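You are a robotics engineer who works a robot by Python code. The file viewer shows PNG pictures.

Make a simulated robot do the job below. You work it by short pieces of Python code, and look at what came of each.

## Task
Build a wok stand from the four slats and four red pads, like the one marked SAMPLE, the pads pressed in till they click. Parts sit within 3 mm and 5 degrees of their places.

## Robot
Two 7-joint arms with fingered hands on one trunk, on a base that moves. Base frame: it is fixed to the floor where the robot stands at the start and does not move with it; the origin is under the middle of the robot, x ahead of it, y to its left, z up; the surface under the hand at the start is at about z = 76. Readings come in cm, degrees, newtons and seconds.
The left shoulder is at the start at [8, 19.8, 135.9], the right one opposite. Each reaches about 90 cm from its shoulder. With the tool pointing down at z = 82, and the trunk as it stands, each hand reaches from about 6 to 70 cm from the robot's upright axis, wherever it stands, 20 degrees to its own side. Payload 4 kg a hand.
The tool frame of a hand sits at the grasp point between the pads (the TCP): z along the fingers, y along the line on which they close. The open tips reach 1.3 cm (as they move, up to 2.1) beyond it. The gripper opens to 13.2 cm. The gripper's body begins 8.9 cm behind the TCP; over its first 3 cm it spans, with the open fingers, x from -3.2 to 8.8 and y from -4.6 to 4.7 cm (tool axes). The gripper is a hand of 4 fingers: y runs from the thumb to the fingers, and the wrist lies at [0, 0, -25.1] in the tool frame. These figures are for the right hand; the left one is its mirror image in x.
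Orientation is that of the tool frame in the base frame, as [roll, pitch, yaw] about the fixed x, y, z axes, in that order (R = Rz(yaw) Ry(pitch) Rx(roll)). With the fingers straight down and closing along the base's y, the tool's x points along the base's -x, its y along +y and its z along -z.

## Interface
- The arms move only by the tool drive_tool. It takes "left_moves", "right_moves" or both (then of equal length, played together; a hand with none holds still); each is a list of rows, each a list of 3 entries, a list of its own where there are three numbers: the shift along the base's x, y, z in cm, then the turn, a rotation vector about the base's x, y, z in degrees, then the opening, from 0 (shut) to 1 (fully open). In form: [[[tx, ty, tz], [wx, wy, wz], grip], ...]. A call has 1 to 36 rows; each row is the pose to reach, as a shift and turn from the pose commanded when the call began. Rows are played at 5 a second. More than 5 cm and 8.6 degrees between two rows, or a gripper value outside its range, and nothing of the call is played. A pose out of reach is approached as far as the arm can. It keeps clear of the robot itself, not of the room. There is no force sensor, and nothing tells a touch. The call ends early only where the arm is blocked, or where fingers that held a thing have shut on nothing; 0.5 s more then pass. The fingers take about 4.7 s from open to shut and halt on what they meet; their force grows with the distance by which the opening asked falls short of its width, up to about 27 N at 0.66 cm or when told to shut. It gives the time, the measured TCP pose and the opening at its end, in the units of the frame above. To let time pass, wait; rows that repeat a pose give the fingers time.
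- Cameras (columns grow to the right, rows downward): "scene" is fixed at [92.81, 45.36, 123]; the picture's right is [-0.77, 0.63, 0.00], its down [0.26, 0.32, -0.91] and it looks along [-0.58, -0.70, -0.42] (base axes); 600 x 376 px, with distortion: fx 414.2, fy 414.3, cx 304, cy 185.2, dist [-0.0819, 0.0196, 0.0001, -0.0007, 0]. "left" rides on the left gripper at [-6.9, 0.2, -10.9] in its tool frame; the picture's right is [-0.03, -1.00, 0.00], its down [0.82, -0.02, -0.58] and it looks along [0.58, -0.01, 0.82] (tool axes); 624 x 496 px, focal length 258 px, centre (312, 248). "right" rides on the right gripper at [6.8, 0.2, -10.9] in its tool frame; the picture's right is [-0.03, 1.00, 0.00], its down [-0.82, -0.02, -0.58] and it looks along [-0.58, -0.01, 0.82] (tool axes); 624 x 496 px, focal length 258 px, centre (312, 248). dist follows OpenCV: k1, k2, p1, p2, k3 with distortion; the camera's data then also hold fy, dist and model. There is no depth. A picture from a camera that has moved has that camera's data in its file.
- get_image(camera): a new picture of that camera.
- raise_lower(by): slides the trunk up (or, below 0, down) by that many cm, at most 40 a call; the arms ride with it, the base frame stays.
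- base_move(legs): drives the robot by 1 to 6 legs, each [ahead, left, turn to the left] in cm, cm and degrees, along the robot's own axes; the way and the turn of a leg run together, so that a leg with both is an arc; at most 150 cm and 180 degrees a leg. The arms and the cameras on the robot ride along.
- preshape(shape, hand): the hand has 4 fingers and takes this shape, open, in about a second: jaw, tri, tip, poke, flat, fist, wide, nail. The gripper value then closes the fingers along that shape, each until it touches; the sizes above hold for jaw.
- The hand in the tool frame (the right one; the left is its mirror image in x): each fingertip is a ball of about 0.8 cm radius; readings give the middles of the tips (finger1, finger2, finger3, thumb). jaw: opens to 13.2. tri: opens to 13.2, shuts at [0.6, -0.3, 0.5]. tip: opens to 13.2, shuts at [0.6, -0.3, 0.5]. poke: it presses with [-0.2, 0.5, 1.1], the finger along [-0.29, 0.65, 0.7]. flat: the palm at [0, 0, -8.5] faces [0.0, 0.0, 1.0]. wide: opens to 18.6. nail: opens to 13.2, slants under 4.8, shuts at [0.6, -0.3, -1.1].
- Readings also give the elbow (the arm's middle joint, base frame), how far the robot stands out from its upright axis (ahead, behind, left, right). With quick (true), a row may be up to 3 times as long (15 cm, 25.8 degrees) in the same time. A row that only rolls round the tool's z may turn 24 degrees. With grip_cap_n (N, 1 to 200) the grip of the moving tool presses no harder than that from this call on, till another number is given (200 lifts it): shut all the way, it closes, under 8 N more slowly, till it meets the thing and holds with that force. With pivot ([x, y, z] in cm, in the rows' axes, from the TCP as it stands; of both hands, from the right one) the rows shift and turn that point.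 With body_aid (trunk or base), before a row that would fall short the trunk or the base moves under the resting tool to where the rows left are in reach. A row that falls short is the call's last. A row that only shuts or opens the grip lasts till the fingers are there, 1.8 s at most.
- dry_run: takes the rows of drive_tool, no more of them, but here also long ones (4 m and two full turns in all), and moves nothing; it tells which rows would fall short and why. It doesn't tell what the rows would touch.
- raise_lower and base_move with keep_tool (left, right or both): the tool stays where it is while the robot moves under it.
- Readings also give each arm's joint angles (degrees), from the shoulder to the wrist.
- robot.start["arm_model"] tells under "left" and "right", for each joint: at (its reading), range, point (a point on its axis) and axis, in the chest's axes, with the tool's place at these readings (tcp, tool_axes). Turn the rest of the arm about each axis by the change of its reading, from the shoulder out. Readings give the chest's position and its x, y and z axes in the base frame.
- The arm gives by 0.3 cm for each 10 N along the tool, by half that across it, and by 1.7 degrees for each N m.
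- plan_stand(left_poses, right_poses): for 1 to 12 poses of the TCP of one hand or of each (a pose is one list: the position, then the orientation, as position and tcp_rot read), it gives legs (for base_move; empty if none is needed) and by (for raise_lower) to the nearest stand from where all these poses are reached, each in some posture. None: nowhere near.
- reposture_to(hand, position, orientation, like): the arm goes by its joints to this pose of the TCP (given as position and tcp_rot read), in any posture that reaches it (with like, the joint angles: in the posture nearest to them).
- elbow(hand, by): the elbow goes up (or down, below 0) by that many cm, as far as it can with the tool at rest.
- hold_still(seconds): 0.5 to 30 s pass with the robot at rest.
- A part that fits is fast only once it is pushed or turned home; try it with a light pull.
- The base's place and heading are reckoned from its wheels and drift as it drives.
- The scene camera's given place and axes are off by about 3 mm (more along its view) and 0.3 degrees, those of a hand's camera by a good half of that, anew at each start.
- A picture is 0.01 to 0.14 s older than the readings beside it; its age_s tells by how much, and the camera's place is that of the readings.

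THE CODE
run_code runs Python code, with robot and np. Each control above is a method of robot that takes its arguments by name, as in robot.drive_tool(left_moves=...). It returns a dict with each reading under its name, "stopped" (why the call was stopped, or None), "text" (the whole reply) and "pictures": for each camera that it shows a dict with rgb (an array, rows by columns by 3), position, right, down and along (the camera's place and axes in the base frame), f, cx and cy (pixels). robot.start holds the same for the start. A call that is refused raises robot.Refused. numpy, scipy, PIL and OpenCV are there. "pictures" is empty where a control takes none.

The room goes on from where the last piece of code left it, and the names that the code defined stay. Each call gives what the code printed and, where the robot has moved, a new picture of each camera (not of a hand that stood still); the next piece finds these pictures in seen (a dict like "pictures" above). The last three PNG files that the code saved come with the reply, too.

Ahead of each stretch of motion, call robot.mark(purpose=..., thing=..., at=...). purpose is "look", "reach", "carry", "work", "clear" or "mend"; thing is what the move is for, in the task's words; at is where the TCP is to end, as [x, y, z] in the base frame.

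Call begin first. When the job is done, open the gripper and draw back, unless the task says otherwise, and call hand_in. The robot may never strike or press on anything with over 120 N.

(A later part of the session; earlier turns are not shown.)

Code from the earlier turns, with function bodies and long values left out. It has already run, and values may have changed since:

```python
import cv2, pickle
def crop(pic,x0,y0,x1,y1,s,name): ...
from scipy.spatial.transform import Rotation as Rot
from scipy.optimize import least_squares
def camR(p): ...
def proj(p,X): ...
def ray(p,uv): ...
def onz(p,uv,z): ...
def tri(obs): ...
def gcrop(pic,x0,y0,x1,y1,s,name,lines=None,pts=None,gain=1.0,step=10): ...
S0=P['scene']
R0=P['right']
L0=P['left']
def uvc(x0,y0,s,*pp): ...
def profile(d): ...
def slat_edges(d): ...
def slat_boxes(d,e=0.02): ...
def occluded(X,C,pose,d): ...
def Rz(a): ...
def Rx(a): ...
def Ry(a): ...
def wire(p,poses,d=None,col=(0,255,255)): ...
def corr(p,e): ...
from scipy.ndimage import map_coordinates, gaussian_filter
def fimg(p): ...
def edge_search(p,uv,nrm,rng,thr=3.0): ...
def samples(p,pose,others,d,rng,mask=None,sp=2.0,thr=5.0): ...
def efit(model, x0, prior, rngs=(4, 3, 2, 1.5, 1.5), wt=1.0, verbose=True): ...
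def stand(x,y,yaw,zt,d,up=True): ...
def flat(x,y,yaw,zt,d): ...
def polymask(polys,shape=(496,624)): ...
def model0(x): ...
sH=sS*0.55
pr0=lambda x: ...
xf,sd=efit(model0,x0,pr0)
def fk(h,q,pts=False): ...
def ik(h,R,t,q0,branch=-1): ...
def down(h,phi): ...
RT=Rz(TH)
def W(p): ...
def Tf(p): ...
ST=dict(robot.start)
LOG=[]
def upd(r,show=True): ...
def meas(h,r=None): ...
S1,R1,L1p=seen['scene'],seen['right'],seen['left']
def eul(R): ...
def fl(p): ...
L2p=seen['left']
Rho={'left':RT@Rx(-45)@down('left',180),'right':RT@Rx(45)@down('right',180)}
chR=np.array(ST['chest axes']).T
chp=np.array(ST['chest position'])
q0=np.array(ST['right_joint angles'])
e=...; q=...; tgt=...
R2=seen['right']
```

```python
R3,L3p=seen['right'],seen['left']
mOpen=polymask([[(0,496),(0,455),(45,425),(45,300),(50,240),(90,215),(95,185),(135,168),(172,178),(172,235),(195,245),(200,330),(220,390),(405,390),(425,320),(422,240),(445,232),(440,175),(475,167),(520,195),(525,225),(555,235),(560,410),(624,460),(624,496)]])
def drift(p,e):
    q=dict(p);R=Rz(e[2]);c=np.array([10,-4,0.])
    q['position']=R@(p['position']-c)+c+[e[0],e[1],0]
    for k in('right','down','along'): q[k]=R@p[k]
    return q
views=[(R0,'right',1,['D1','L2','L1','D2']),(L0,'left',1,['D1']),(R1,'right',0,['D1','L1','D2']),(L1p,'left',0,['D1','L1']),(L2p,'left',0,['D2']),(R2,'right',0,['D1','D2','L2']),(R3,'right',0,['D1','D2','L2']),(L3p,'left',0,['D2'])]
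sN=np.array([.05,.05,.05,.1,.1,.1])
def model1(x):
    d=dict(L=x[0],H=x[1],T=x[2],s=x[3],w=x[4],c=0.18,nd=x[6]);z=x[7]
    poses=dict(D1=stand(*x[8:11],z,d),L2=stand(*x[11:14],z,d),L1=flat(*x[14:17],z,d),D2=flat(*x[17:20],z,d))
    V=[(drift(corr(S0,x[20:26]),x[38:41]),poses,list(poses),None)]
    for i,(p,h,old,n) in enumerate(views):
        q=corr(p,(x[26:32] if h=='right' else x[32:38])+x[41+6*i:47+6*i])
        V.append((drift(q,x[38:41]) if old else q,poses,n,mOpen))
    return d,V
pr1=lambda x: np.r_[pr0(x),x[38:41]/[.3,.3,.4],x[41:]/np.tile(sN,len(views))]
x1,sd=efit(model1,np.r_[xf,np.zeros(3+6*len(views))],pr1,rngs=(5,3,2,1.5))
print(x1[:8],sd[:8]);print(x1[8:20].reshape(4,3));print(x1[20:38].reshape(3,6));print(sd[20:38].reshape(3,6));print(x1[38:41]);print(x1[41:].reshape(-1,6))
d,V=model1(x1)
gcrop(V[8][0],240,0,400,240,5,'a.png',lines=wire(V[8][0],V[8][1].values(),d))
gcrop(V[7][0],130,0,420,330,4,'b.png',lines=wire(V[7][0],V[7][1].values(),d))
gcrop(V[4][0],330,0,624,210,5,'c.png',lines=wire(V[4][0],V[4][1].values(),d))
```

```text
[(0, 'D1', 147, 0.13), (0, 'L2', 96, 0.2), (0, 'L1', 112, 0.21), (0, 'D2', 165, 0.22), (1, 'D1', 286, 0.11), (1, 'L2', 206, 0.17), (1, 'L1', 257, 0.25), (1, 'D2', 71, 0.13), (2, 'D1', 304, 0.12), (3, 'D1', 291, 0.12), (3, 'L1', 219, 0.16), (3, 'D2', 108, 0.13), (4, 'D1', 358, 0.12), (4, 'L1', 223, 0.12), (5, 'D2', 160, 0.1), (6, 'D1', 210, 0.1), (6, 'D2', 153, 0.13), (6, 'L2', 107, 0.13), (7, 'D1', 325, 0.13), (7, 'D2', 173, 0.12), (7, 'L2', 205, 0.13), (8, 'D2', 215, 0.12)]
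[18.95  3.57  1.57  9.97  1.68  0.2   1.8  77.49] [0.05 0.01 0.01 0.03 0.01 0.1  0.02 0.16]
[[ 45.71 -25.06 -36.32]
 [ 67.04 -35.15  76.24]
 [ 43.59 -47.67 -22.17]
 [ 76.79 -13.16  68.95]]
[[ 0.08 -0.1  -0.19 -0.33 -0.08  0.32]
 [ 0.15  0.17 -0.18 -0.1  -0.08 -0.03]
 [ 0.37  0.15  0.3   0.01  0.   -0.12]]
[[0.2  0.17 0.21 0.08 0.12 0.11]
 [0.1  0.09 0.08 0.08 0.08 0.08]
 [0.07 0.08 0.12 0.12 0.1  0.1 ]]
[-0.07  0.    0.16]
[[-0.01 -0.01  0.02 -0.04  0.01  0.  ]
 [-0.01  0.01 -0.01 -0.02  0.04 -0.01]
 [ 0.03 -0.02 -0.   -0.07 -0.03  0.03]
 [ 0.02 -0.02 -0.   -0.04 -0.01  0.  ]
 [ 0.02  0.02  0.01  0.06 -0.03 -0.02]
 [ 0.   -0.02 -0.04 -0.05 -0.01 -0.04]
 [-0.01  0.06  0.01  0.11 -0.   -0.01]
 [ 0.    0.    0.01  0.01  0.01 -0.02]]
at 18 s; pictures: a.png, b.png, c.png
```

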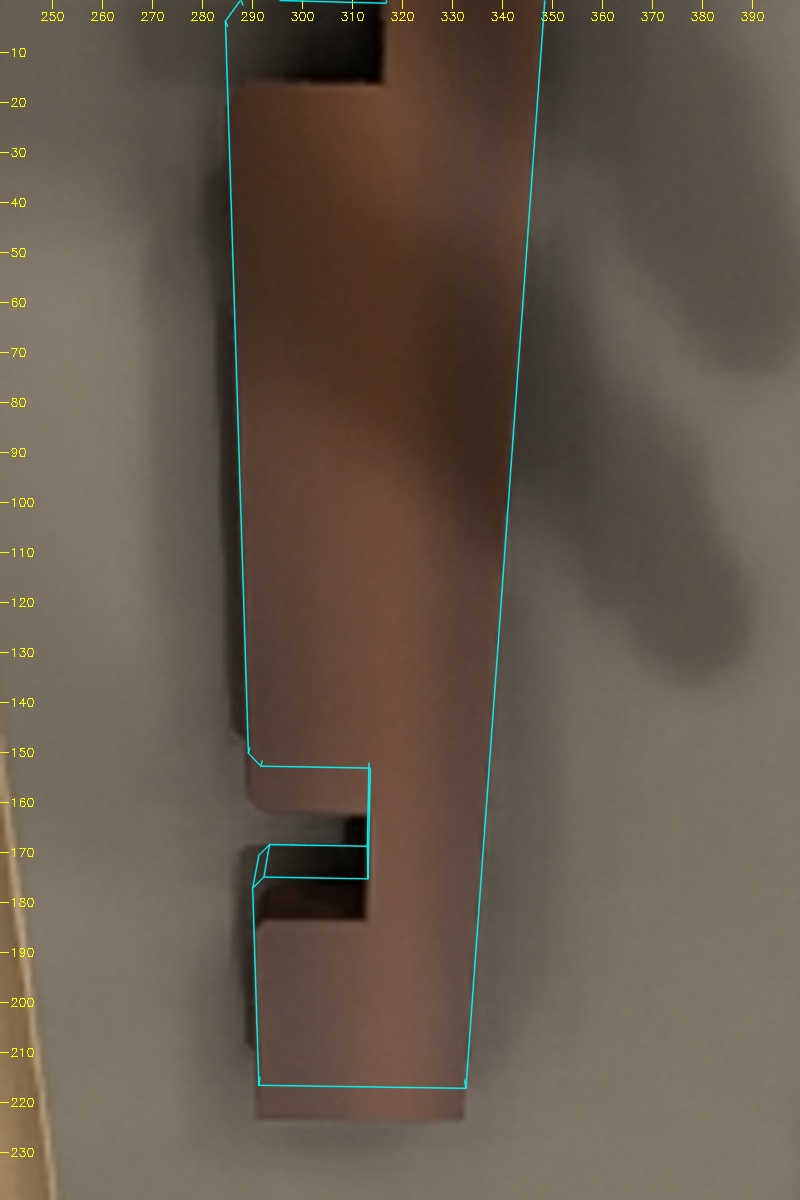

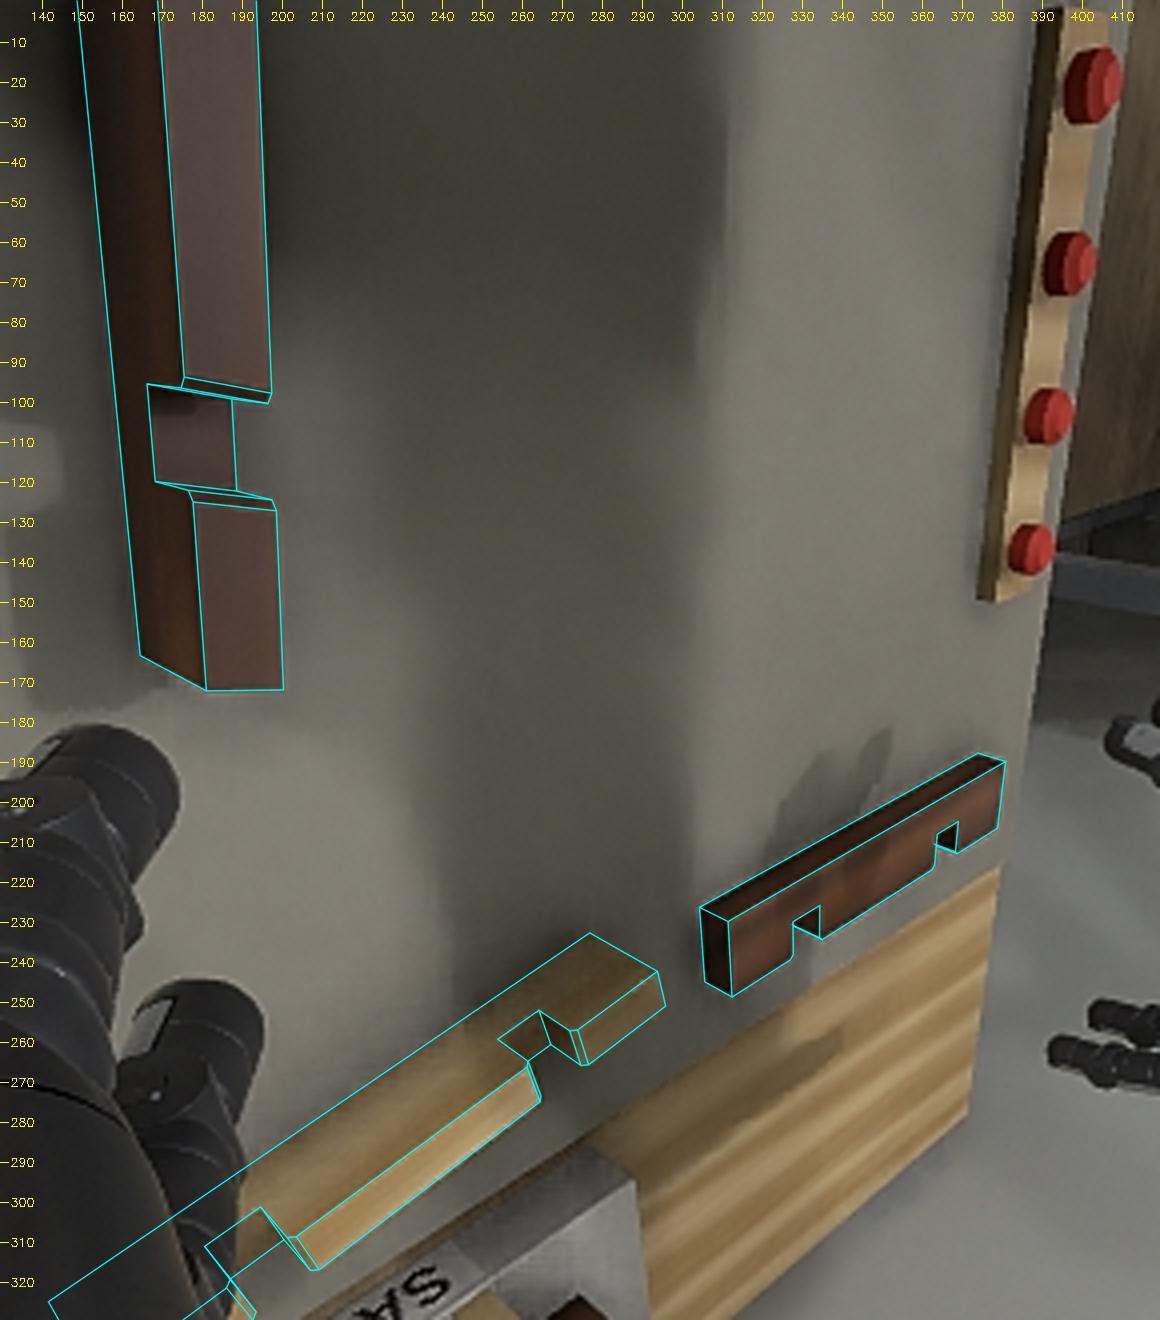

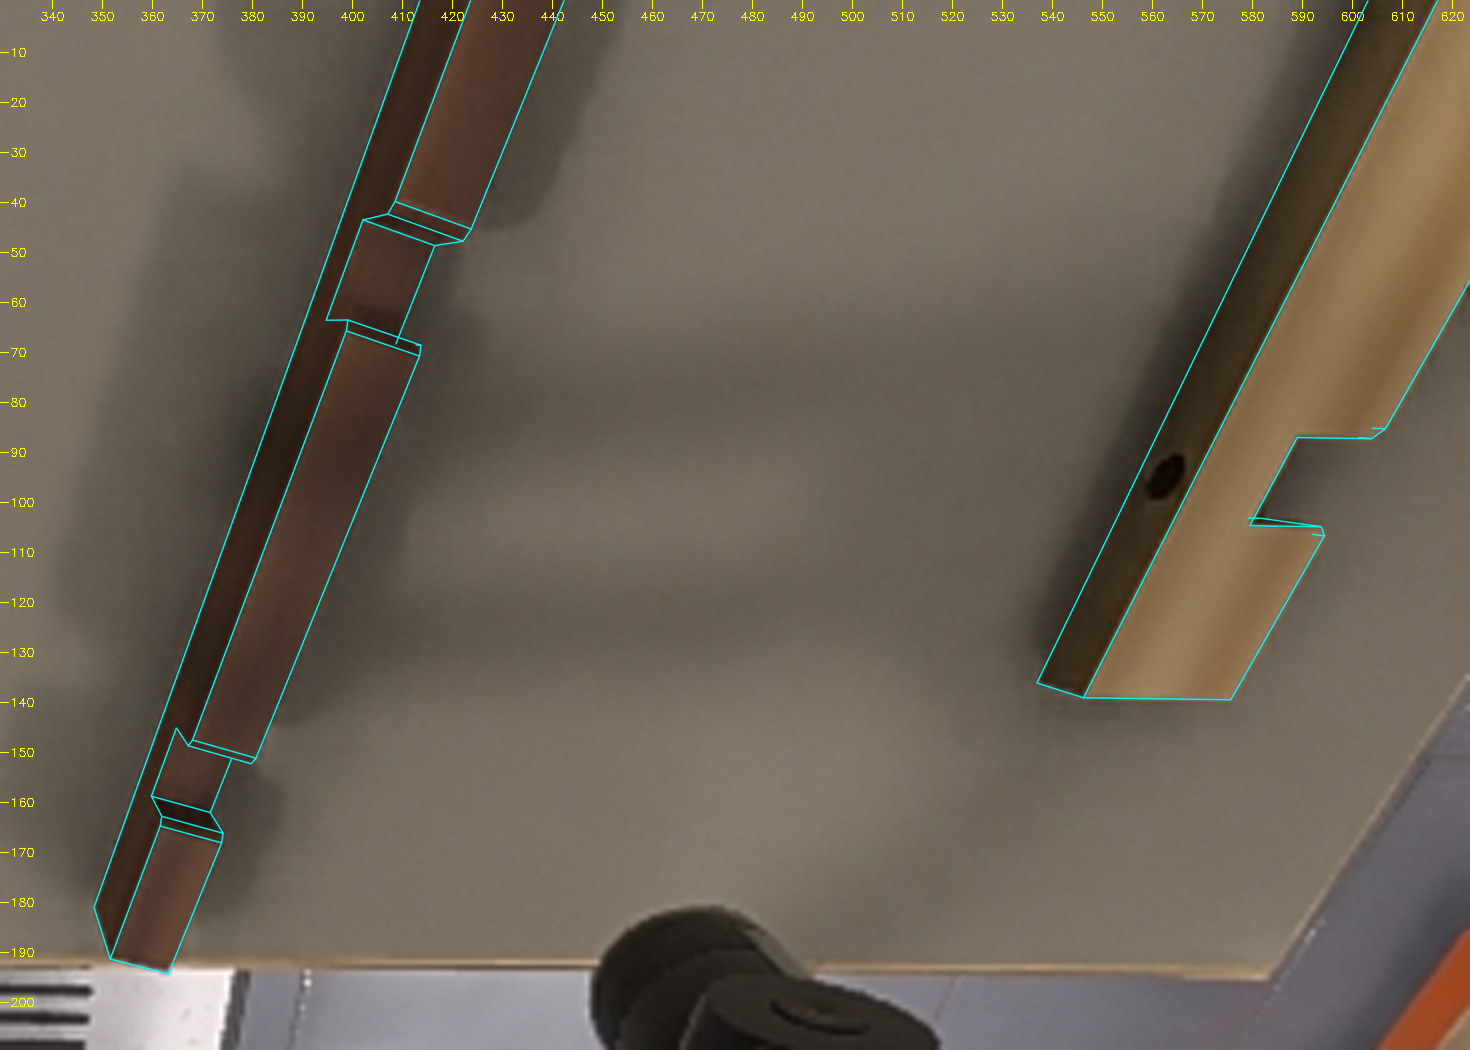

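```python
gcrop(V[5][0],270,0,360,180,7,'a.png',lines=wire(V[5][0],V[5][1].values(),d))
def circ3(p,c,rad,n=None,col=(0,255,0),k=40):
    c=np.array(c,float)
    if n is None: n=c-p['position']
    n=np.array(n,float)/np.linalg.norm(n);a=np.cross(n,[0.3,0.9,0.1]);a/=np.linalg.norm(a);b=np.cross(n,a)
    t=np.linspace(0,2*np.pi,k+1);uv=proj(p,c+rad*(np.cos(t)[:,None]*a+np.sin(t)[:,None]*b))
    return [(uv[i],uv[i+1],col) for i in range(k)]
def tips(h,r=None):
    r=r or ST;R,t=meas(h,r);return np.array(r[h+'_fingertips'])@R.T+t
for h,p,e,n in(('left',L3p,x1[32:38],'b.png'),('right',R3,x1[26:32],'c.png')):
    ln=[]
    for c in tips(h): ln+=circ3(p,c,0.8)+circ3(corr(p,e),c,0.8,col=(255,0,255))
    gcrop(p,110,160,510,290,4,n,lines=ln,gain=1.6,step=20)
    R,t=meas(h);print(h,(p['position']-t)@R,camR(p)@R)
```

```text
left [ -6.57   0.2  -10.88] [[-0.03 -1.    0.  ]
 [ 0.82 -0.02 -0.58]
 [ 0.58 -0.01  0.82]]
right [  7.01   0.18 -10.88] [[-0.03  1.   -0.  ]
 [-0.82 -0.02 -0.58]
 [-0.58 -0.01  0.82]]
at 18 s; pictures: a.png, b.png, c.png
```

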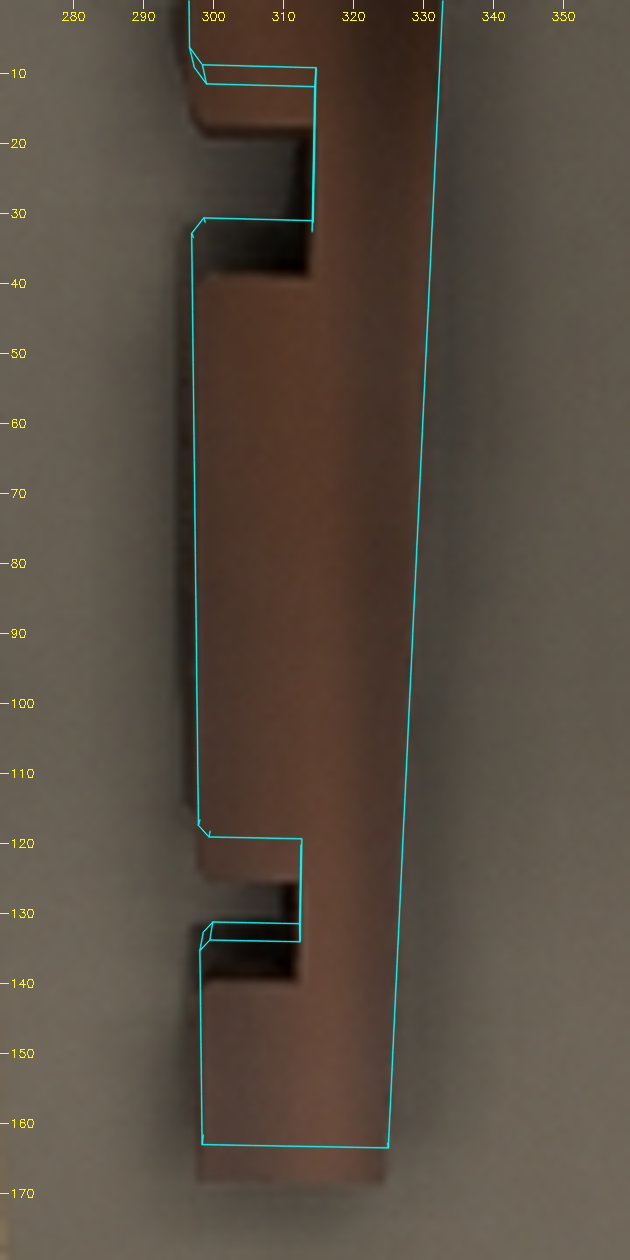

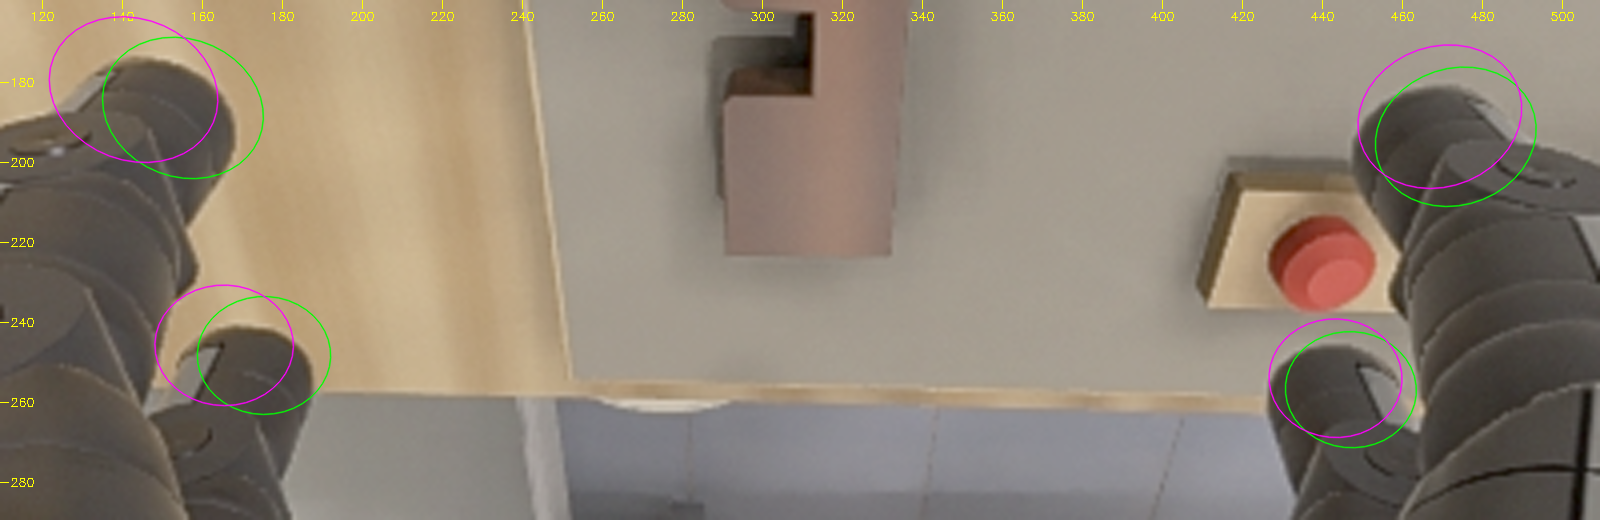

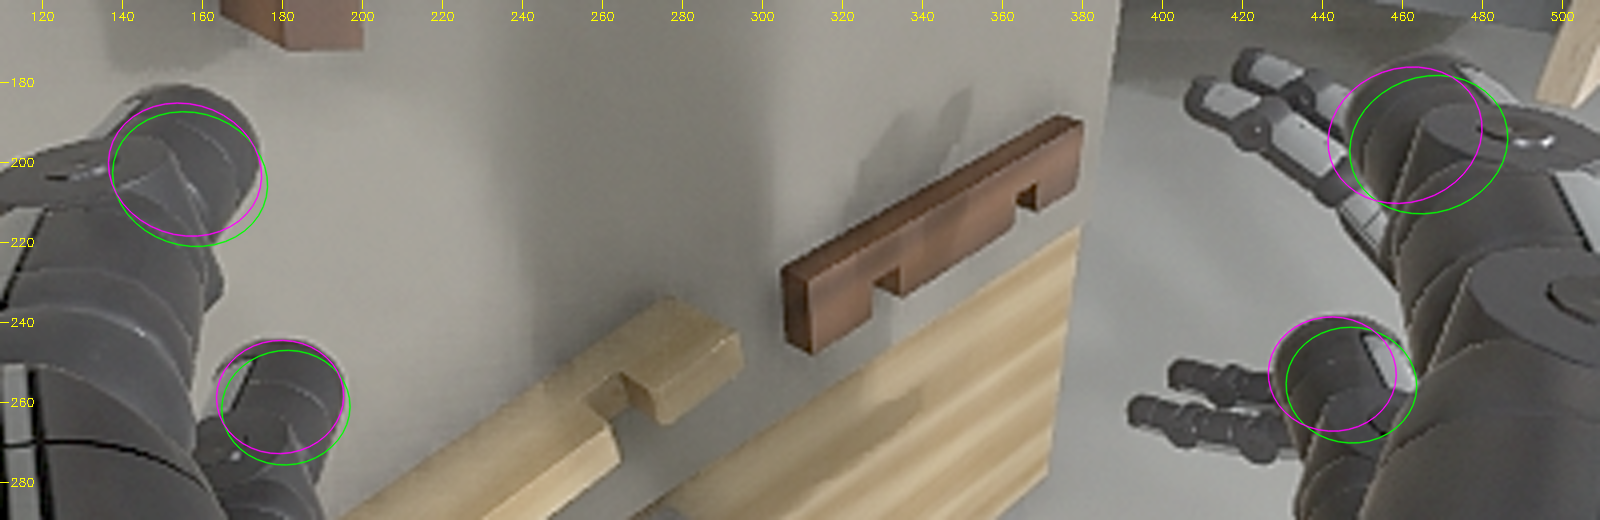

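```python
for i in range(2):
  for h in('left','right'):
    r=upd(robot.get_image(camera=h),i==0 and h=='left');p=r['pictures'][h]
    R,t=meas(h);print(h,t,ST[h+'_tcp_rot'],p['position'],(p['position']-t)@R)
print(L3p['position'],R3['position'])
np.set_printoptions(precision=4)
for r,h,p in((robot.start,'left',L0),(robot.start,'right',R0),(LOG[0],'left',L1p),(LOG[0],'right',R1),(LOG[1],'left',L2p),(LOG[2],'right',R2),(LOG[3],'left',L3p),(LOG[3],'right',R3)):
    R,t=meas(h,r);print(h,(p['position']-t)@R,(camR(p)@R).ravel(), list(r['pictures']))
np.set_printoptions(precision=2)
```

```text
taken
left [79.03 -8.54 88.05] [-179.8, 0.3, 68.6] [ 76.88 -14.69  98.96] [ -6.57   0.2  -10.88]
right [ 53.28 -30.74  95.03] [134.9, 0.0, 157.5] [ 43.9  -35.06 102.84] [  7.01   0.18 -10.88]
left [79.03 -8.54 88.05] [-179.8, 0.3, 68.6] [ 76.88 -14.69  98.96] [ -6.57   0.2  -10.88]
right [ 53.28 -30.74  95.03] [134.9, 0.0, 157.5] [ 43.9  -35.06 102.84] [  7.01   0.18 -10.88]
[ 76.88 -14.69  98.96] [ 43.9  -35.06 102.84]
left [ -6.97     0.1191 -10.9498] [-0.0267 -0.9996  0.      0.8158 -0.0218 -0.578   0.5778 -0.0154  0.8161] ['scene', 'right', 'left']
right [  6.78   0.2  -10.97] [-0.0256  0.9997 -0.0002 -0.8162 -0.021  -0.5773 -0.5771 -0.0146  0.8165] ['scene', 'right', 'left']
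left [ -6.9434   0.286  -11.1438] [-0.0253 -0.9997 -0.0017  0.8168 -0.0197 -0.5765  0.5763 -0.016   0.8171] []
right [  6.7702   0.1507 -10.9177] [-0.0262  0.9997  0.0021 -0.8163 -0.0202 -0.5772 -0.577  -0.0168  0.8166] []
left [ -6.6177   0.3258 -11.1861] [-0.0232 -0.9997 -0.0004  0.8148 -0.0187 -0.5794  0.5792 -0.0138  0.8151] []
right [  6.8471   0.0997 -10.9132] [-0.0256  0.9997 -0.0003 -0.816  -0.0211 -0.5777 -0.5775 -0.0146  0.8163] []
left [ -6.5675   0.2043 -10.8765] [-0.0265 -0.9996  0.0014  0.8153 -0.0224 -0.5786  0.5785 -0.0141  0.8156] []
right [  7.0128   0.1811 -10.8826] [-0.0259  0.9997 -0.0002 -0.8161 -0.0213 -0.5775 -0.5773 -0.0148  0.8164] []
at 18 s; pictures: none, as the robot has not moved
```

```python
def orth(M):
    u,s,vt=np.linalg.svd(M);return u@vt
MNT={'left':(np.array([-6.85,0.18,-10.93]),orth(np.array([[-0.0258,-0.9997,0],[0.8160,-0.021,-0.5777],[0.5775,-0.0149,0.8163]]))),
     'right':(np.array([6.85,0.18,-10.93]),orth(np.array([[-0.0258,0.9997,0],[-0.8160,-0.021,-0.5777],[-0.5775,-0.0149,0.8163]])))}
def camat(p,h,pose,e=None):
    R,t=pose;q=dict(p);q['position']=R@MNT[h][0]+t
    q['right'],q['down'],q['along']=MNT[h][1]@R.T
    return corr(q,CAL[h] if e is None else e)
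I4=(np.eye(3),np.zeros(3))
def toolfromcam(p,h):
    R=camR(p).T@MNT[h][1];return R,p['position']-R@MNT[h][0]
def avgpose(ps):
    return orth(sum(a for a,b in ps)),np.mean([b for a,b in ps],0)
TP=np.array([[1.8,7.4,.5],[-1.8,7.4,.5],[-1.8,-7.4,.5],[1.8,-7.4,.5]])
def tipobs(p,h,e,rng):
    q=camat(p,h,I4,e);O=[]
    for c in TP:
        uv=np.array([l[0] for l in circ3(q,c,0.8,k=90)]);c2=proj(q,c)[0]
        n=uv-c2;n/=np.linalg.norm(n,axis=1,keepdims=True)
        s=1 if c2[0]<312 else -1
        ang=np.degrees(np.arctan2(-n[:,1],s*n[:,0]));k=(ang>-5)&(ang<100)
        m,ok,g=edge_search(q,uv[k],n[k],rng,10)
        O.append((c,m[ok]))
    return O
def tipres(p,h,e,O,rad):
    q=camat(p,h,I4,e);r=[]
    for c,m in O:
        dd=ray(q,m);v=c-q['position'];r.append((np.linalg.norm(np.cross(dd,v),axis=1)-rad)*20)
    return np.concatenate(r)
CAL={};TO={}
for h,p,e in(('left',L3p,[.25,0,0,0,0,0]),('right',R3,[0,0,0,0,0,0])):
    x=np.r_[e,0.8]
    for rng in(6,3,2):
        O=tipobs(p,h,x[:6],rng)
        s=least_squares(lambda x:np.r_[tipres(p,h,x[:6],O,x[6]),x[:6]/sH,(x[6]-.8)/.03],x,loss='soft_l1');x=s.x
    print(h,x,np.std(s.fun[:-7]));CAL[h]=x[:6];TO[h]=(p,O,x[6])
    ln=[]
    for c in TP: ln+=circ3(camat(p,h,I4),c,x[6])
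    gcrop(p,110,160,510,290,4,h+'.png',lines=ln,gain=1.6,step=20)
rs=[robot.start,robot.start,LOG[0],LOG[0],LOG[1],LOG[2],LOG[3],LOG[3]]
vposes=[avgpose([meas(h,r),toolfromcam(p,h)]) for (p,h,_,_),r in zip(views,rs)]
def nudge(pose,e): return Rot.from_rotvec(np.radians(e[3:6])).as_matrix()@pose[0],pose[1]+e[:3]
sN=np.array([.1,.1,.1,.12,.12,.12])
def model1(x):
    d=dict(L=x[0],H=x[1],T=x[2],s=x[3],w=x[4],c=0.2,nd=x[6]);z=x[7]
    poses=dict(D1=stand(*x[8:11],z,d),L2=stand(*x[11:14],z,d),L1=flat(*x[14:17],z,d),D2=flat(*x[17:20],z,d))
    V=[(drift(corr(S0,x[20:26]),x[38:41]),poses,list(poses),None)]
    for i,(p,h,old,n) in enumerate(views):
        q=camat(p,h,nudge(vposes[i],x[41+6*i:47+6*i]),x[26:32] if h=='right' else x[32:38])
        V.append((drift(q,x[38:41]) if old else q,poses,n,mOpen))
    return d,V
def pr1(x):
    d,V=model1(x);R,t=V[0][1]['D2']
    X=np.array([[9.5,.8,0],[5.86,.8,0.9],[-4.14,.8,0.9]])@R.T+t
    ex=np.r_[proj(V[8][0],X)[:,1]-[223.5,183.5,16.2],proj(V[5][0],X)[:,1]-[168.6,139.8,38.8]]*2
    return np.r_[pr0(x),x[38:41]/[.3,.3,.4],x[41:]/np.tile(sN,len(views)),ex,
      tipres(TO['right'][0],'right',x[26:32],*TO['right'][1:])*.5,tipres(TO['left'][0],'left',x[32:38],*TO['left'][1:])*.5]
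xi=np.r_[xf,np.zeros(3+6*len(views))];xi[26:32]=CAL['right'];xi[32:38]=CAL['left']
x1,sd=efit(model1,xi,pr1,rngs=(6,4,3,2,1.5))
print(x1[:8],sd[:8]);print(x1[8:20].reshape(4,3));print(x1[20:38].reshape(3,6));print(sd[20:38].reshape(3,6));print(x1[38:41]);print(x1[41:].reshape(-1,6))
print(np.array([(toolfromcam(p,h)[1]-meas(h,r)[1])/2 for (p,h,_,_),r in zip(views,rs)]))
d,V=model1(x1)
gcrop(V[8][0],240,0,400,240,4,'a.png',lines=wire(V[8][0],V[8][1].values(),d))
```

```text
left [ 0.17  0.    0.27 -0.36 -0.04 -0.19  0.82] 0.3292490525768823
right [ 0.07  0.06 -0.08 -0.15 -0.13  0.07  0.84] 0.3808088616783515
[(0, 'D1', 148, 0.13), (0, 'L2', 96, 0.22), (0, 'L1', 112, 0.2), (0, 'D2', 164, 0.24), (1, 'D1', 287, 0.11), (1, 'L2', 204, 0.18), (1, 'L1', 259, 0.24), (1, 'D2', 72, 0.12), (2, 'D1', 298, 0.12), (3, 'D1', 293, 0.12), (3, 'L1', 219, 0.14), (3, 'D2', 109, 0.13), (4, 'D1', 357, 0.12), (4, 'L1', 222, 0.12), (5, 'D2', 213, 0.12), (6, 'D1', 216, 0.11), (6, 'D2', 153, 0.13), (6, 'L2', 108, 0.14), (7, 'D1', 325, 0.13), (7, 'D2', 171, 0.13), (7, 'L2', 203, 0.13), (8, 'D2', 293, 0.13)]
[19.03  3.58  1.58 10.01  1.68  0.2   1.81 77.21] [0.04 0.01 0.01 0.02 0.01 0.1  0.01 0.07]
[[ 45.78 -24.97 -36.3 ]
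 [ 67.22 -35.09  76.24]
 [ 43.67 -47.65 -22.15]
 [ 77.01 -12.98  68.96]]
[[ 0.04  0.09 -0.58 -0.31 -0.1   0.35]
 [ 0.07  0.05 -0.07 -0.08 -0.11  0.  ]
 [ 0.19 -0.07  0.27 -0.03 -0.   -0.15]]
[[0.2  0.16 0.2  0.08 0.12 0.11]
 [0.03 0.02 0.04 0.08 0.08 0.07]
 [0.03 0.03 0.03 0.11 0.1  0.08]]
[-0.07  0.09  0.19]
[[ 0.04 -0.   -0.01  0.03  0.01 -0.03]
 [-0.06 -0.01  0.06  0.01  0.   -0.03]
 [ 0.05  0.08 -0.03 -0.03  0.06  0.01]
 [-0.05 -0.01  0.04 -0.    0.02  0.01]
 [ 0.    0.02 -0.02  0.01 -0.   -0.01]
 [-0.04  0.    0.06  0.03 -0.01  0.02]
 [ 0.07 -0.05  0.    0.05 -0.03 -0.04]
 [-0.03 -0.05 -0.1  -0.01 -0.    0.  ]]
[[ 0.03  0.01  0.02]
 [ 0.06 -0.03  0.01]
 [ 0.02 -0.04 -0.01]
 [ 0.07  0.02  0.1 ]
 [ 0.12  0.09  0.13]
 [-0.01 -0.02 -0.03]
 [-0.07  0.05 -0.02]
 [ 0.07  0.13 -0.02]]
at 18 s; pictures: left.png, right.png, a.png
```

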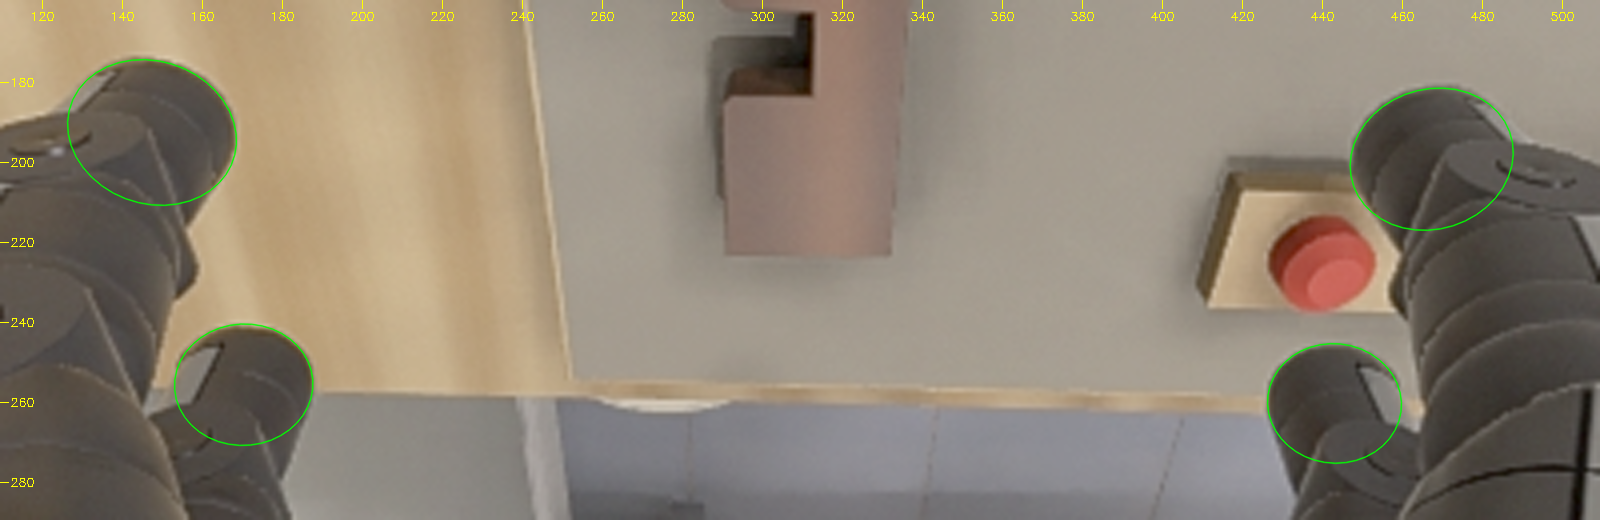

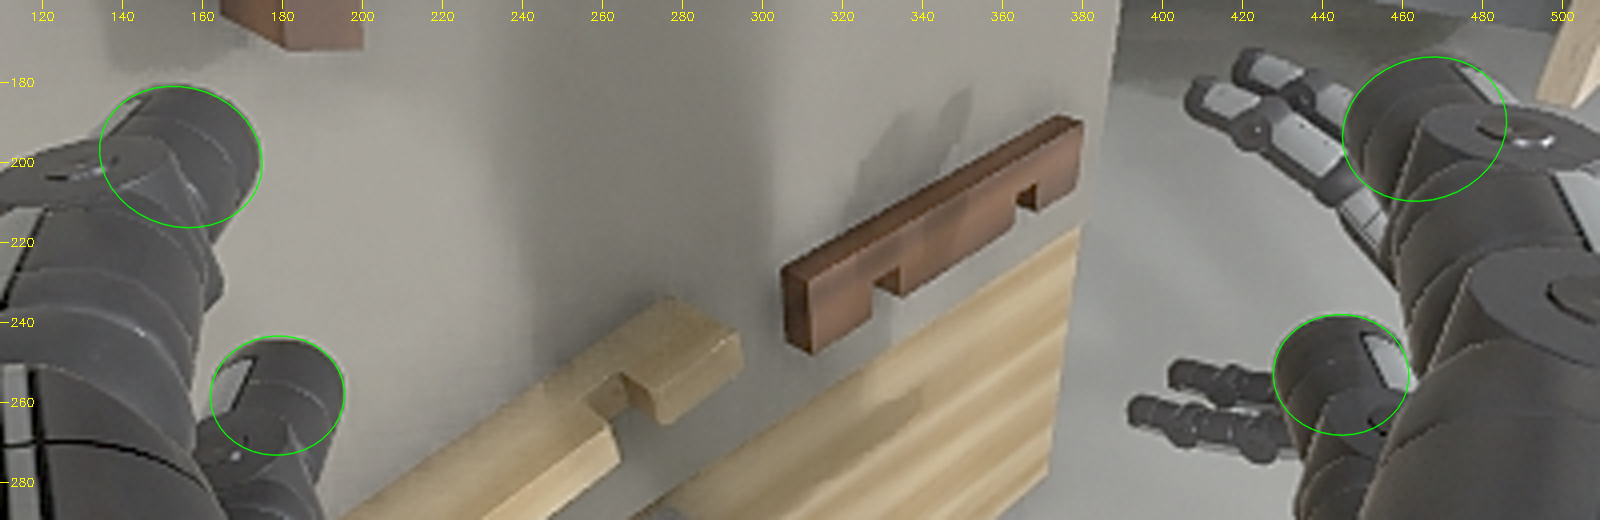

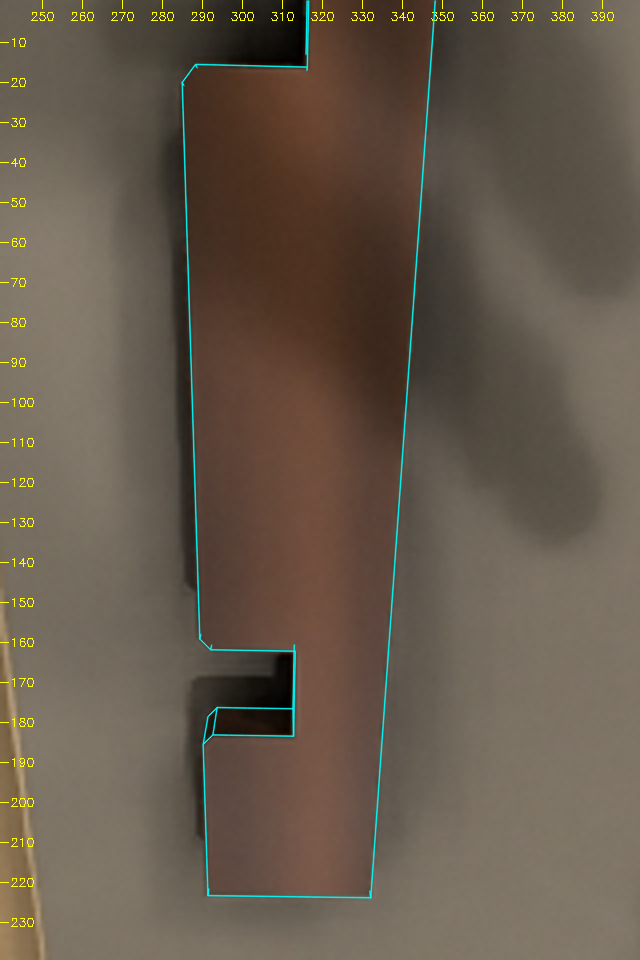

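```python
from scipy.spatial.transform import Slerp
CAL={'right':x1[26:32].copy(),'left':x1[32:38].copy()}
def scam(p): return drift(corr(p,x1[20:26]),x1[38:41])
dims=dict(L=19.0,H=3.6,T=1.6,s=10.0,w=1.69,c=0.2,nd=1.81);ZT=77.2
PO=dict(V[0][1])
CMD={'left':nudge(vposes[7],x1[41+42:47+42]),'right':nudge(vposes[6],x1[41+36:47+36])}
GR={'left':1.0,'right':1.0}
def op(cm): return float(np.clip(cm/13.2,0,1))
def ang(Ra,Rb): return np.degrees(Rot.from_matrix(Ra@Rb.T).magnitude())
def dense(start,wps,v,w,blend):
    ps=[start]+list(wps);T=[0]
    for a,b in zip(ps,ps[1:]): T.append(T[-1]+max(np.linalg.norm(a[1]-b[1])/v,ang(a[0],b[0])/w,1e-3))
    tt=np.linspace(0,T[-1],400)
    pos=np.stack([np.interp(tt,T,[p[1][k] for p in ps]) for k in range(3)],1)
    q=Slerp(T,Rot.from_matrix([p[0] for p in ps]))(np.clip(tt,0,T[-1])).as_quat()
    for i in range(1,400):
        if q[i]@q[i-1]<0:q[i]*=-1
    A=np.c_[pos,q]
    if len(wps)>1 and blend>0:
        sg=min(blend/T[-1]*400,40);pad=np.r_[2*A[0]-A[200:0:-1],A,2*A[-1]-A[-2:-202:-1]]
        A=gaussian_filter(pad,(sg,0))[200:600]
    return A,T[-1]
def timing(n):
    if n<=3: return np.arange(1,n+1)/n
    v=np.ones(n);v[0]=v[-1]=0.45
    if n>7: v[1]=v[-2]=0.8;v[-1]=0.35
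    return np.cumsum(v)/v.sum()
def plan(left=None,right=None,gl=None,gr=None,v=3.5,w=7.8,n=0,blend=0.8,gwin=(0,1)):
    D={h:dense(CMD[h],wp,v,w,blend) for h,wp in(('left',left),('right',right)) if wp is not None}
    T=max(t for _,t in D.values());N=int(np.ceil(T-1e-6))
    if N>3: N=int(np.ceil(T+1.1))
    if N>7: N=int(np.ceil(T+1.6))
    N=max(N,n,1);out={}
    for h,(A,_) in D.items():
        s=timing(N)*399;B=np.stack([np.interp(s,np.arange(400),A[:,k]) for k in range(7)],1)
        g=gl if h=='left' else gr;g=GR[h] if g is None else g
        gs=GR[h]+(g-GR[h])*np.clip((np.arange(1,N+1)/N-gwin[0])/(gwin[1]-gwin[0]),0,1)
        out[h]=[(Rot.from_quat(b[3:]).as_matrix(),b[:3],gg) for b,gg in zip(B,gs)]
    return out
def torows(pl): return {h+'_moves':[[fl(t-CMD[h][1]),fl(np.degrees(Rot.from_matrix(R@CMD[h][0].T).as_rotvec())),float(np.clip(g,0,1))] for R,t,g in L] for h,L in pl.items()}
def dry(pl): print(robot.dry_run(**torows({h:L[:36] for h,L in pl.items()}))['text'])
def status(h):
    R,t=meas(h);print(h,'t',ST['time'],'pos',t,'err',t-CMD[h][1],'rot err',np.degrees(Rot.from_matrix(R@CMD[h][0].T).as_rotvec()),'open',ST[h+'_opening'],'\n   tips',ST[h+'_fingertips'],'q',ST[h+'_joint angles'])
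def play(pl,show=True,**kw):
    N=len(next(iter(pl.values())))
    for i in range(0,N,36):
        sub={h:L[i:i+36] for h,L in pl.items()}
        r=upd(robot.drive_tool(**torows(sub),**kw),False)
        if r['stopped']:
            print(r['text']);raise RuntimeError('stopped')
        for h,L in sub.items(): CMD[h]=(L[-1][0],L[-1][1]);GR[h]=L[-1][2]
    if show:
        for h in pl: status(h)
    return r
def grip(h,g,n=1,**kw): return play({h:[CMD[h]+(g,)]*n},**kw)
def mark(pu,th,t): robot.mark(purpose=pu,thing=th,at=fl(np.round(t,1)))
R,t=PO['D2'];gA=t+R[:,0]*5.3;RA=down('left',68.96+180)
tg=np.r_[gA[:2],81.0]
pl=plan(left=[(RA,tg)],right=[CMD['right']],gl=op(5.2),gr=op(4.0),n=14)
dry(pl)
mark('reach','dark slat lying flat',np.r_[gA[:2],78.7])
r=play(pl);print(r['text'])
```

```text
every row is in reach
left fingertips at the last pose, as now bent (base frame): [[85.1, -12.3, 80.6], [86.4, -9.0, 80.6], [72.5, -3.7, 80.6], [71.3, -7.1, 80.5]]
right fingertips at the last pose, as now bent (base frame): [[53.8, -24.9, 99.9], [57.1, -26.3, 99.9], [53.1, -35.9, 89.4], [49.8, -34.6, 89.4]]
left t 22.4 pos [78.88 -8.03 80.93] err [-0.03  0.   -0.07] rot err [ 0.08 -0.35  0.24] open 5.11 
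   tips [[-1.81, 3.28, 0.45], [1.81, 3.34, 0.41], [1.82, -3.27, 0.59], [-1.83, -3.45, 0.48]] q [3.0, 36.1, 28.8, 36.7, 44.5, -126.2, 43.6]
right t 22.4 pos [ 53.28 -30.73  94.98] err [-0.    0.01 -0.03] rot err [-0.06  0.02  0.04] open 3.93 
   tips [[1.8, 2.72, 0.5], [-1.75, 2.7, 0.53], [-1.74, -2.71, 0.48], [1.81, -2.8, 0.45]] q [8.1, -6.8, 72.2, 54.6, 119.3, -157.1, -5.0]
time: 22.4
left_position: [78.88, -8.03, 80.93]
left_tcp_rot: [179.7, -0.2, 69.2]
left_opening: 5.11
left_shape: jaw
left_fingertips: [[-1.81, 3.28, 0.45], [1.81, 3.34, 0.41], [1.82, -3.27, 0.59], [-1.83, -3.45, 0.48]]
left_joint angles: [3.0, 36.1, 28.8, 36.7, 44.5, -126.2, 43.6]
left_elbow: [49.55, 2.35, 103.76]
right_position: [53.28, -30.73, 94.98]
right_tcp_rot: [134.9, 0.0, 157.5]
right_opening: 3.93
right_shape: jaw
right_fingertips: [[1.8, 2.72, 0.5], [-1.75, 2.7, 0.53], [-1.74, -2.71, 0.48], [1.81, -2.8, 0.45]]
right_joint angles: [8.1, -6.8, 72.2, 54.6, 119.3, -157.1, -5.0]
right_elbow: [21.82, -32.42, 100.88]
left joints allow a turn about the tool's z of: [220.0, -130.0]
right joints allow a turn about the tool's z of: [190.0, -170.0]
trunk travel left (down, up): [-61.8, 22.2]
robot x, y, heading: [9.61, -3.62, -22.6]
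stands out: [72.4, 27.5, 28.8, 32.1]
chest position: [9.92, -3.66, 121.08]
chest axes: [[0.9218, -0.3876, -0.003], [0.3876, 0.9218, 0.0], [0.0028, -0.0012, 1.0]]
at 22 s; pictures: scene, right, left
```

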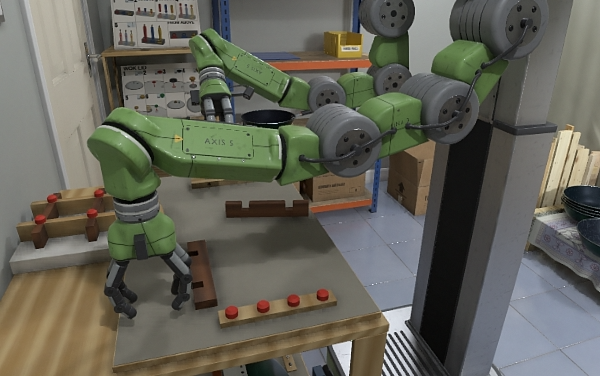

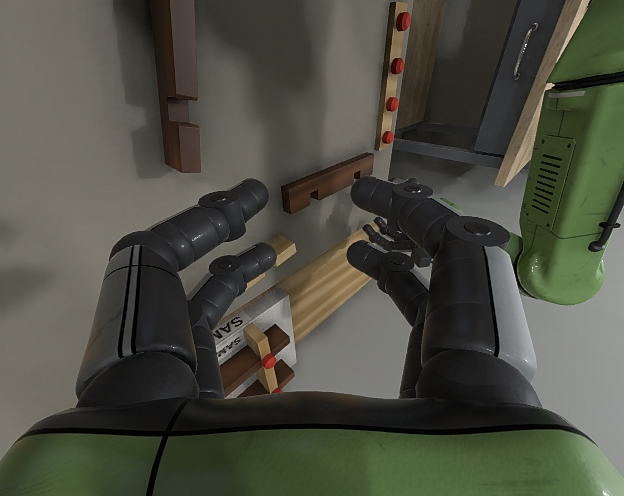

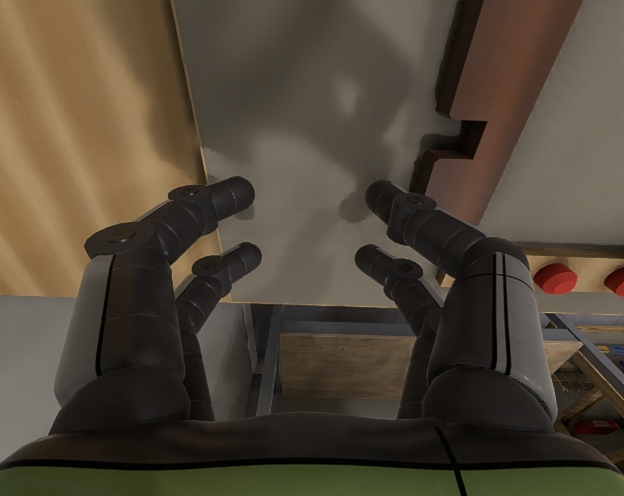

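```python
def snap(h):
    r=upd(robot.get_image(camera=h),False);p=r['pictures'][h]
    if h=='scene': return scam(p)
    pose=avgpose([meas(h),toolfromcam(p,h)])
    q=camat(p,h,pose);q['tool']=pose;q['h']=h;q['tips']=np.array(ST[h+'_fingertips']);q['cmd']=CMD[h];return q
def capsmask(p,caps,m=None):
    m=np.zeros(p['rgb'].shape[:2],np.uint8) if m is None else m.astype(np.uint8)
    for a,b,ra,rb in caps:
        for s in np.linspace(0,1,7):
            c=a+s*(b-a);rr=ra+s*(rb-ra)
            if (c-p['position'])@p['along']<rr+0.5: continue
            uv=np.array([l[0] for l in circ3(p,c,rr,k=16)])
            if np.abs(uv).max()<4000: cv2.fillPoly(m,[uv.round().astype(np.int32)],1)
    return m>0
S4,R4,L4=snap('scene'),snap('right'),snap('left')
print(onz(L4,[[487,121],[473,158]],78.8),onz(S4,[[205,241],[216,299]],78.8))
# finger joints in tool frame
q=camat(R4,'right',I4)
for uv in([213,199],[412,189],[477,228]):
    dd=ray(q,uv)[0];print(q['position']+dd*(2.85-q['position'][0])/dd[0])
q=camat(L4,'left',I4)
for uv in([189,191],[416,201],[121,238]):
    dd=ray(q,uv)[0];print(q['position']+dd*(-2.85-q['position'][0])/dd[0])
gcrop(S4,80,200,260,345,7,'a.png',gain=1.3)
```

```text
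[[69.77 -9.74 78.8 ]
 [70.35 -8.21 78.8 ]] [[ 63.44 -21.23  78.8 ]
 [ 70.22  -3.99  78.8 ]]
[ 2.85 -3.56 -2.01]
[ 2.85  4.05 -1.51]
[ 2.85  5.   -4.5 ]
[-2.85  4.45 -1.62]
[-2.85 -3.87 -2.08]
[-2.85  5.03 -4.84]
at 22 s; pictures: a.png
```

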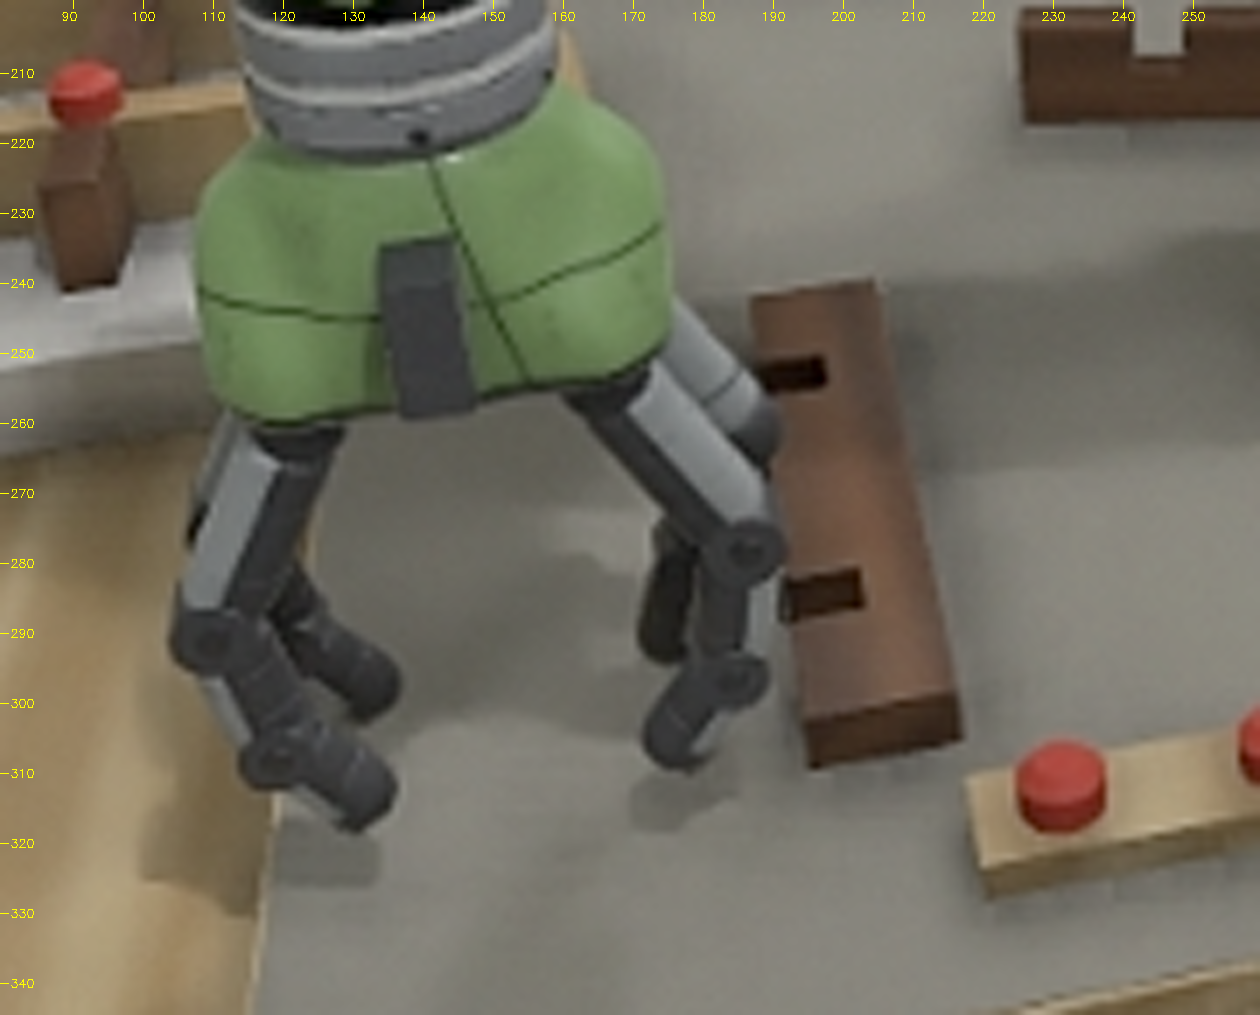

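```python
def handcaps(pose,tp,h='right',pad=0.0):
    R,t=pose;C=[]
    for q in np.array(tp):
        s=np.sign(q[1]);yt=abs(q[1]);x=q[0]
        j1=np.array([x,s*(yt*0.72+2.05),-1.2-0.12*yt]) if s>0 else np.array([x,s*(yt*0.6+1.9),-1.5-0.17*yt])
        j2=np.array([x,s*(3.9+0.38*yt),-4.6]);b=np.array([x,s*2.9,-9.0])
        C+=[(q,j1,0.85+pad,1.0+pad),(j1,j2,1.1+pad,1.2+pad),(j2,b,1.25+pad,1.3+pad)]
    for x in(-1,1): C.append((np.array([x,-2.3,-11.]),np.array([x,2.3,-11.]),2.7,2.7))
    C.append((np.array([0,0,-12.]),np.array([0,0,-25.]),3.6,4.0))
    return [(R@a+t,R@b+t,ra,rb) for a,b,ra,rb in C]
def handmask(p,pad=0.3):
    caps=[]
    for h in('left','right'): caps+=handcaps(meas(h) if p.get('h')!=h else p['tool'],ST[h+'_fingertips'],h,pad)
    m=capsmask(p,caps)
    if 'h' in p: m[385:]=True
    return m
def look(*hs):
    out=[]
    for h in hs:
        p=snap(h);p['mask']=handmask(p);out.append(p)
    return out if len(out)>1 else out[0]
def pnudge(p,e):
    if 'h' not in p: return corr(p,e*np.array([1,1,1,.3,.3,.3]))
    return camat(p,p['h'],nudge(p['tool'],e))
def yawof(pose): return np.degrees(np.arctan2(pose[0][1,0],pose[0][0,0]))
def shift2(pose,e): return Rz(e[2])@pose[0],pose[1]+[e[0],e[1],0]
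def refit(names,pics,rngs=(8,5,3,2,1.5),save=True):
    n=len(names)
    def model(x):
        poses=dict(PO)
        for i,k in enumerate(names): poses[k]=shift2(PO[k],x[3*i:3*i+3])
        return dims,[(pnudge(p,x[3*n+6*j:3*n+6*j+6]),poses,names,p['mask']) for j,p in enumerate(pics)]
    pr=lambda x:np.r_[x[:3*n]/np.tile([2,2,5],n),x[3*n:]/np.tile(sN,len(pics))]
    x,sd=efit(model,np.zeros(3*n+6*len(pics)),pr,rngs)
    print('shift',x[:3*n].reshape(-1,3),'sd',sd[:3*n].reshape(-1,3),'\ncam',x[3*n:].reshape(-1,6))
    d,V=model(x)
    if save: overlay([(v[0],[v[1][k] for k in names]) for v in V])
    return {k:V[0][1][k] for k in names}
def overlay(L,extra=None):
    for j,(p,poses) in enumerate(L):
        ln=wire(p,poses)+(extra(p) if extra else []);h,w=p['rgb'].shape[:2]
        uv=np.array([l[0] for l in ln]).reshape(-1,2);uv=uv[(uv[:,0]>0)&(uv[:,0]<w)&(uv[:,1]>0)&(uv[:,1]<h)]
        if len(uv)==0: continue
        a=np.maximum(uv.min(0)-20,0).astype(int);b=np.minimum(uv.max(0)+20,[w,h]).astype(int)
        s=int(np.clip(1000//max(b-a),2,7))
        gcrop(p,a[0],a[1],b[0],b[1],s,'o%d.png'%j,lines=ln,gain=1.4,step=20)
PO['D2']=flat(68.45,-13.4,69,ZT,dims)
S4,R4,L4=look('scene','right','left')
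res=refit(['D2','D1'],[S4,R4,L4],rngs=(12,8,5,3,2,1.5))
for k,v in res.items(): print(k,v[1],yawof(v))
```

```text
[(0, 'D2', 112, 0.13), (0, 'D1', 149, 0.13), (1, 'D2', 182, 0.13), (1, 'D1', 323, 0.13), (2, 'D2', 317, 0.12)]
shift [[-0.18 -0.24 -0.22]
 [-0.03  0.04  0.03]] sd [[0.06 0.07 0.11]
 [0.06 0.07 0.15]] 
cam [[ 0.04  0.   -0.   -0.01 -0.03  0.01]
 [ 0.02 -0.01  0.04  0.03 -0.   -0.02]
 [ 0.01 -0.02  0.03  0.    0.05  0.01]]
D2 [ 68.27 -13.64  78.  ] 68.7830257292518
D1 [ 45.75 -24.93  79.  ] -36.26567428074312
at 22 s; pictures: o0.png, o1.png, o2.png
```

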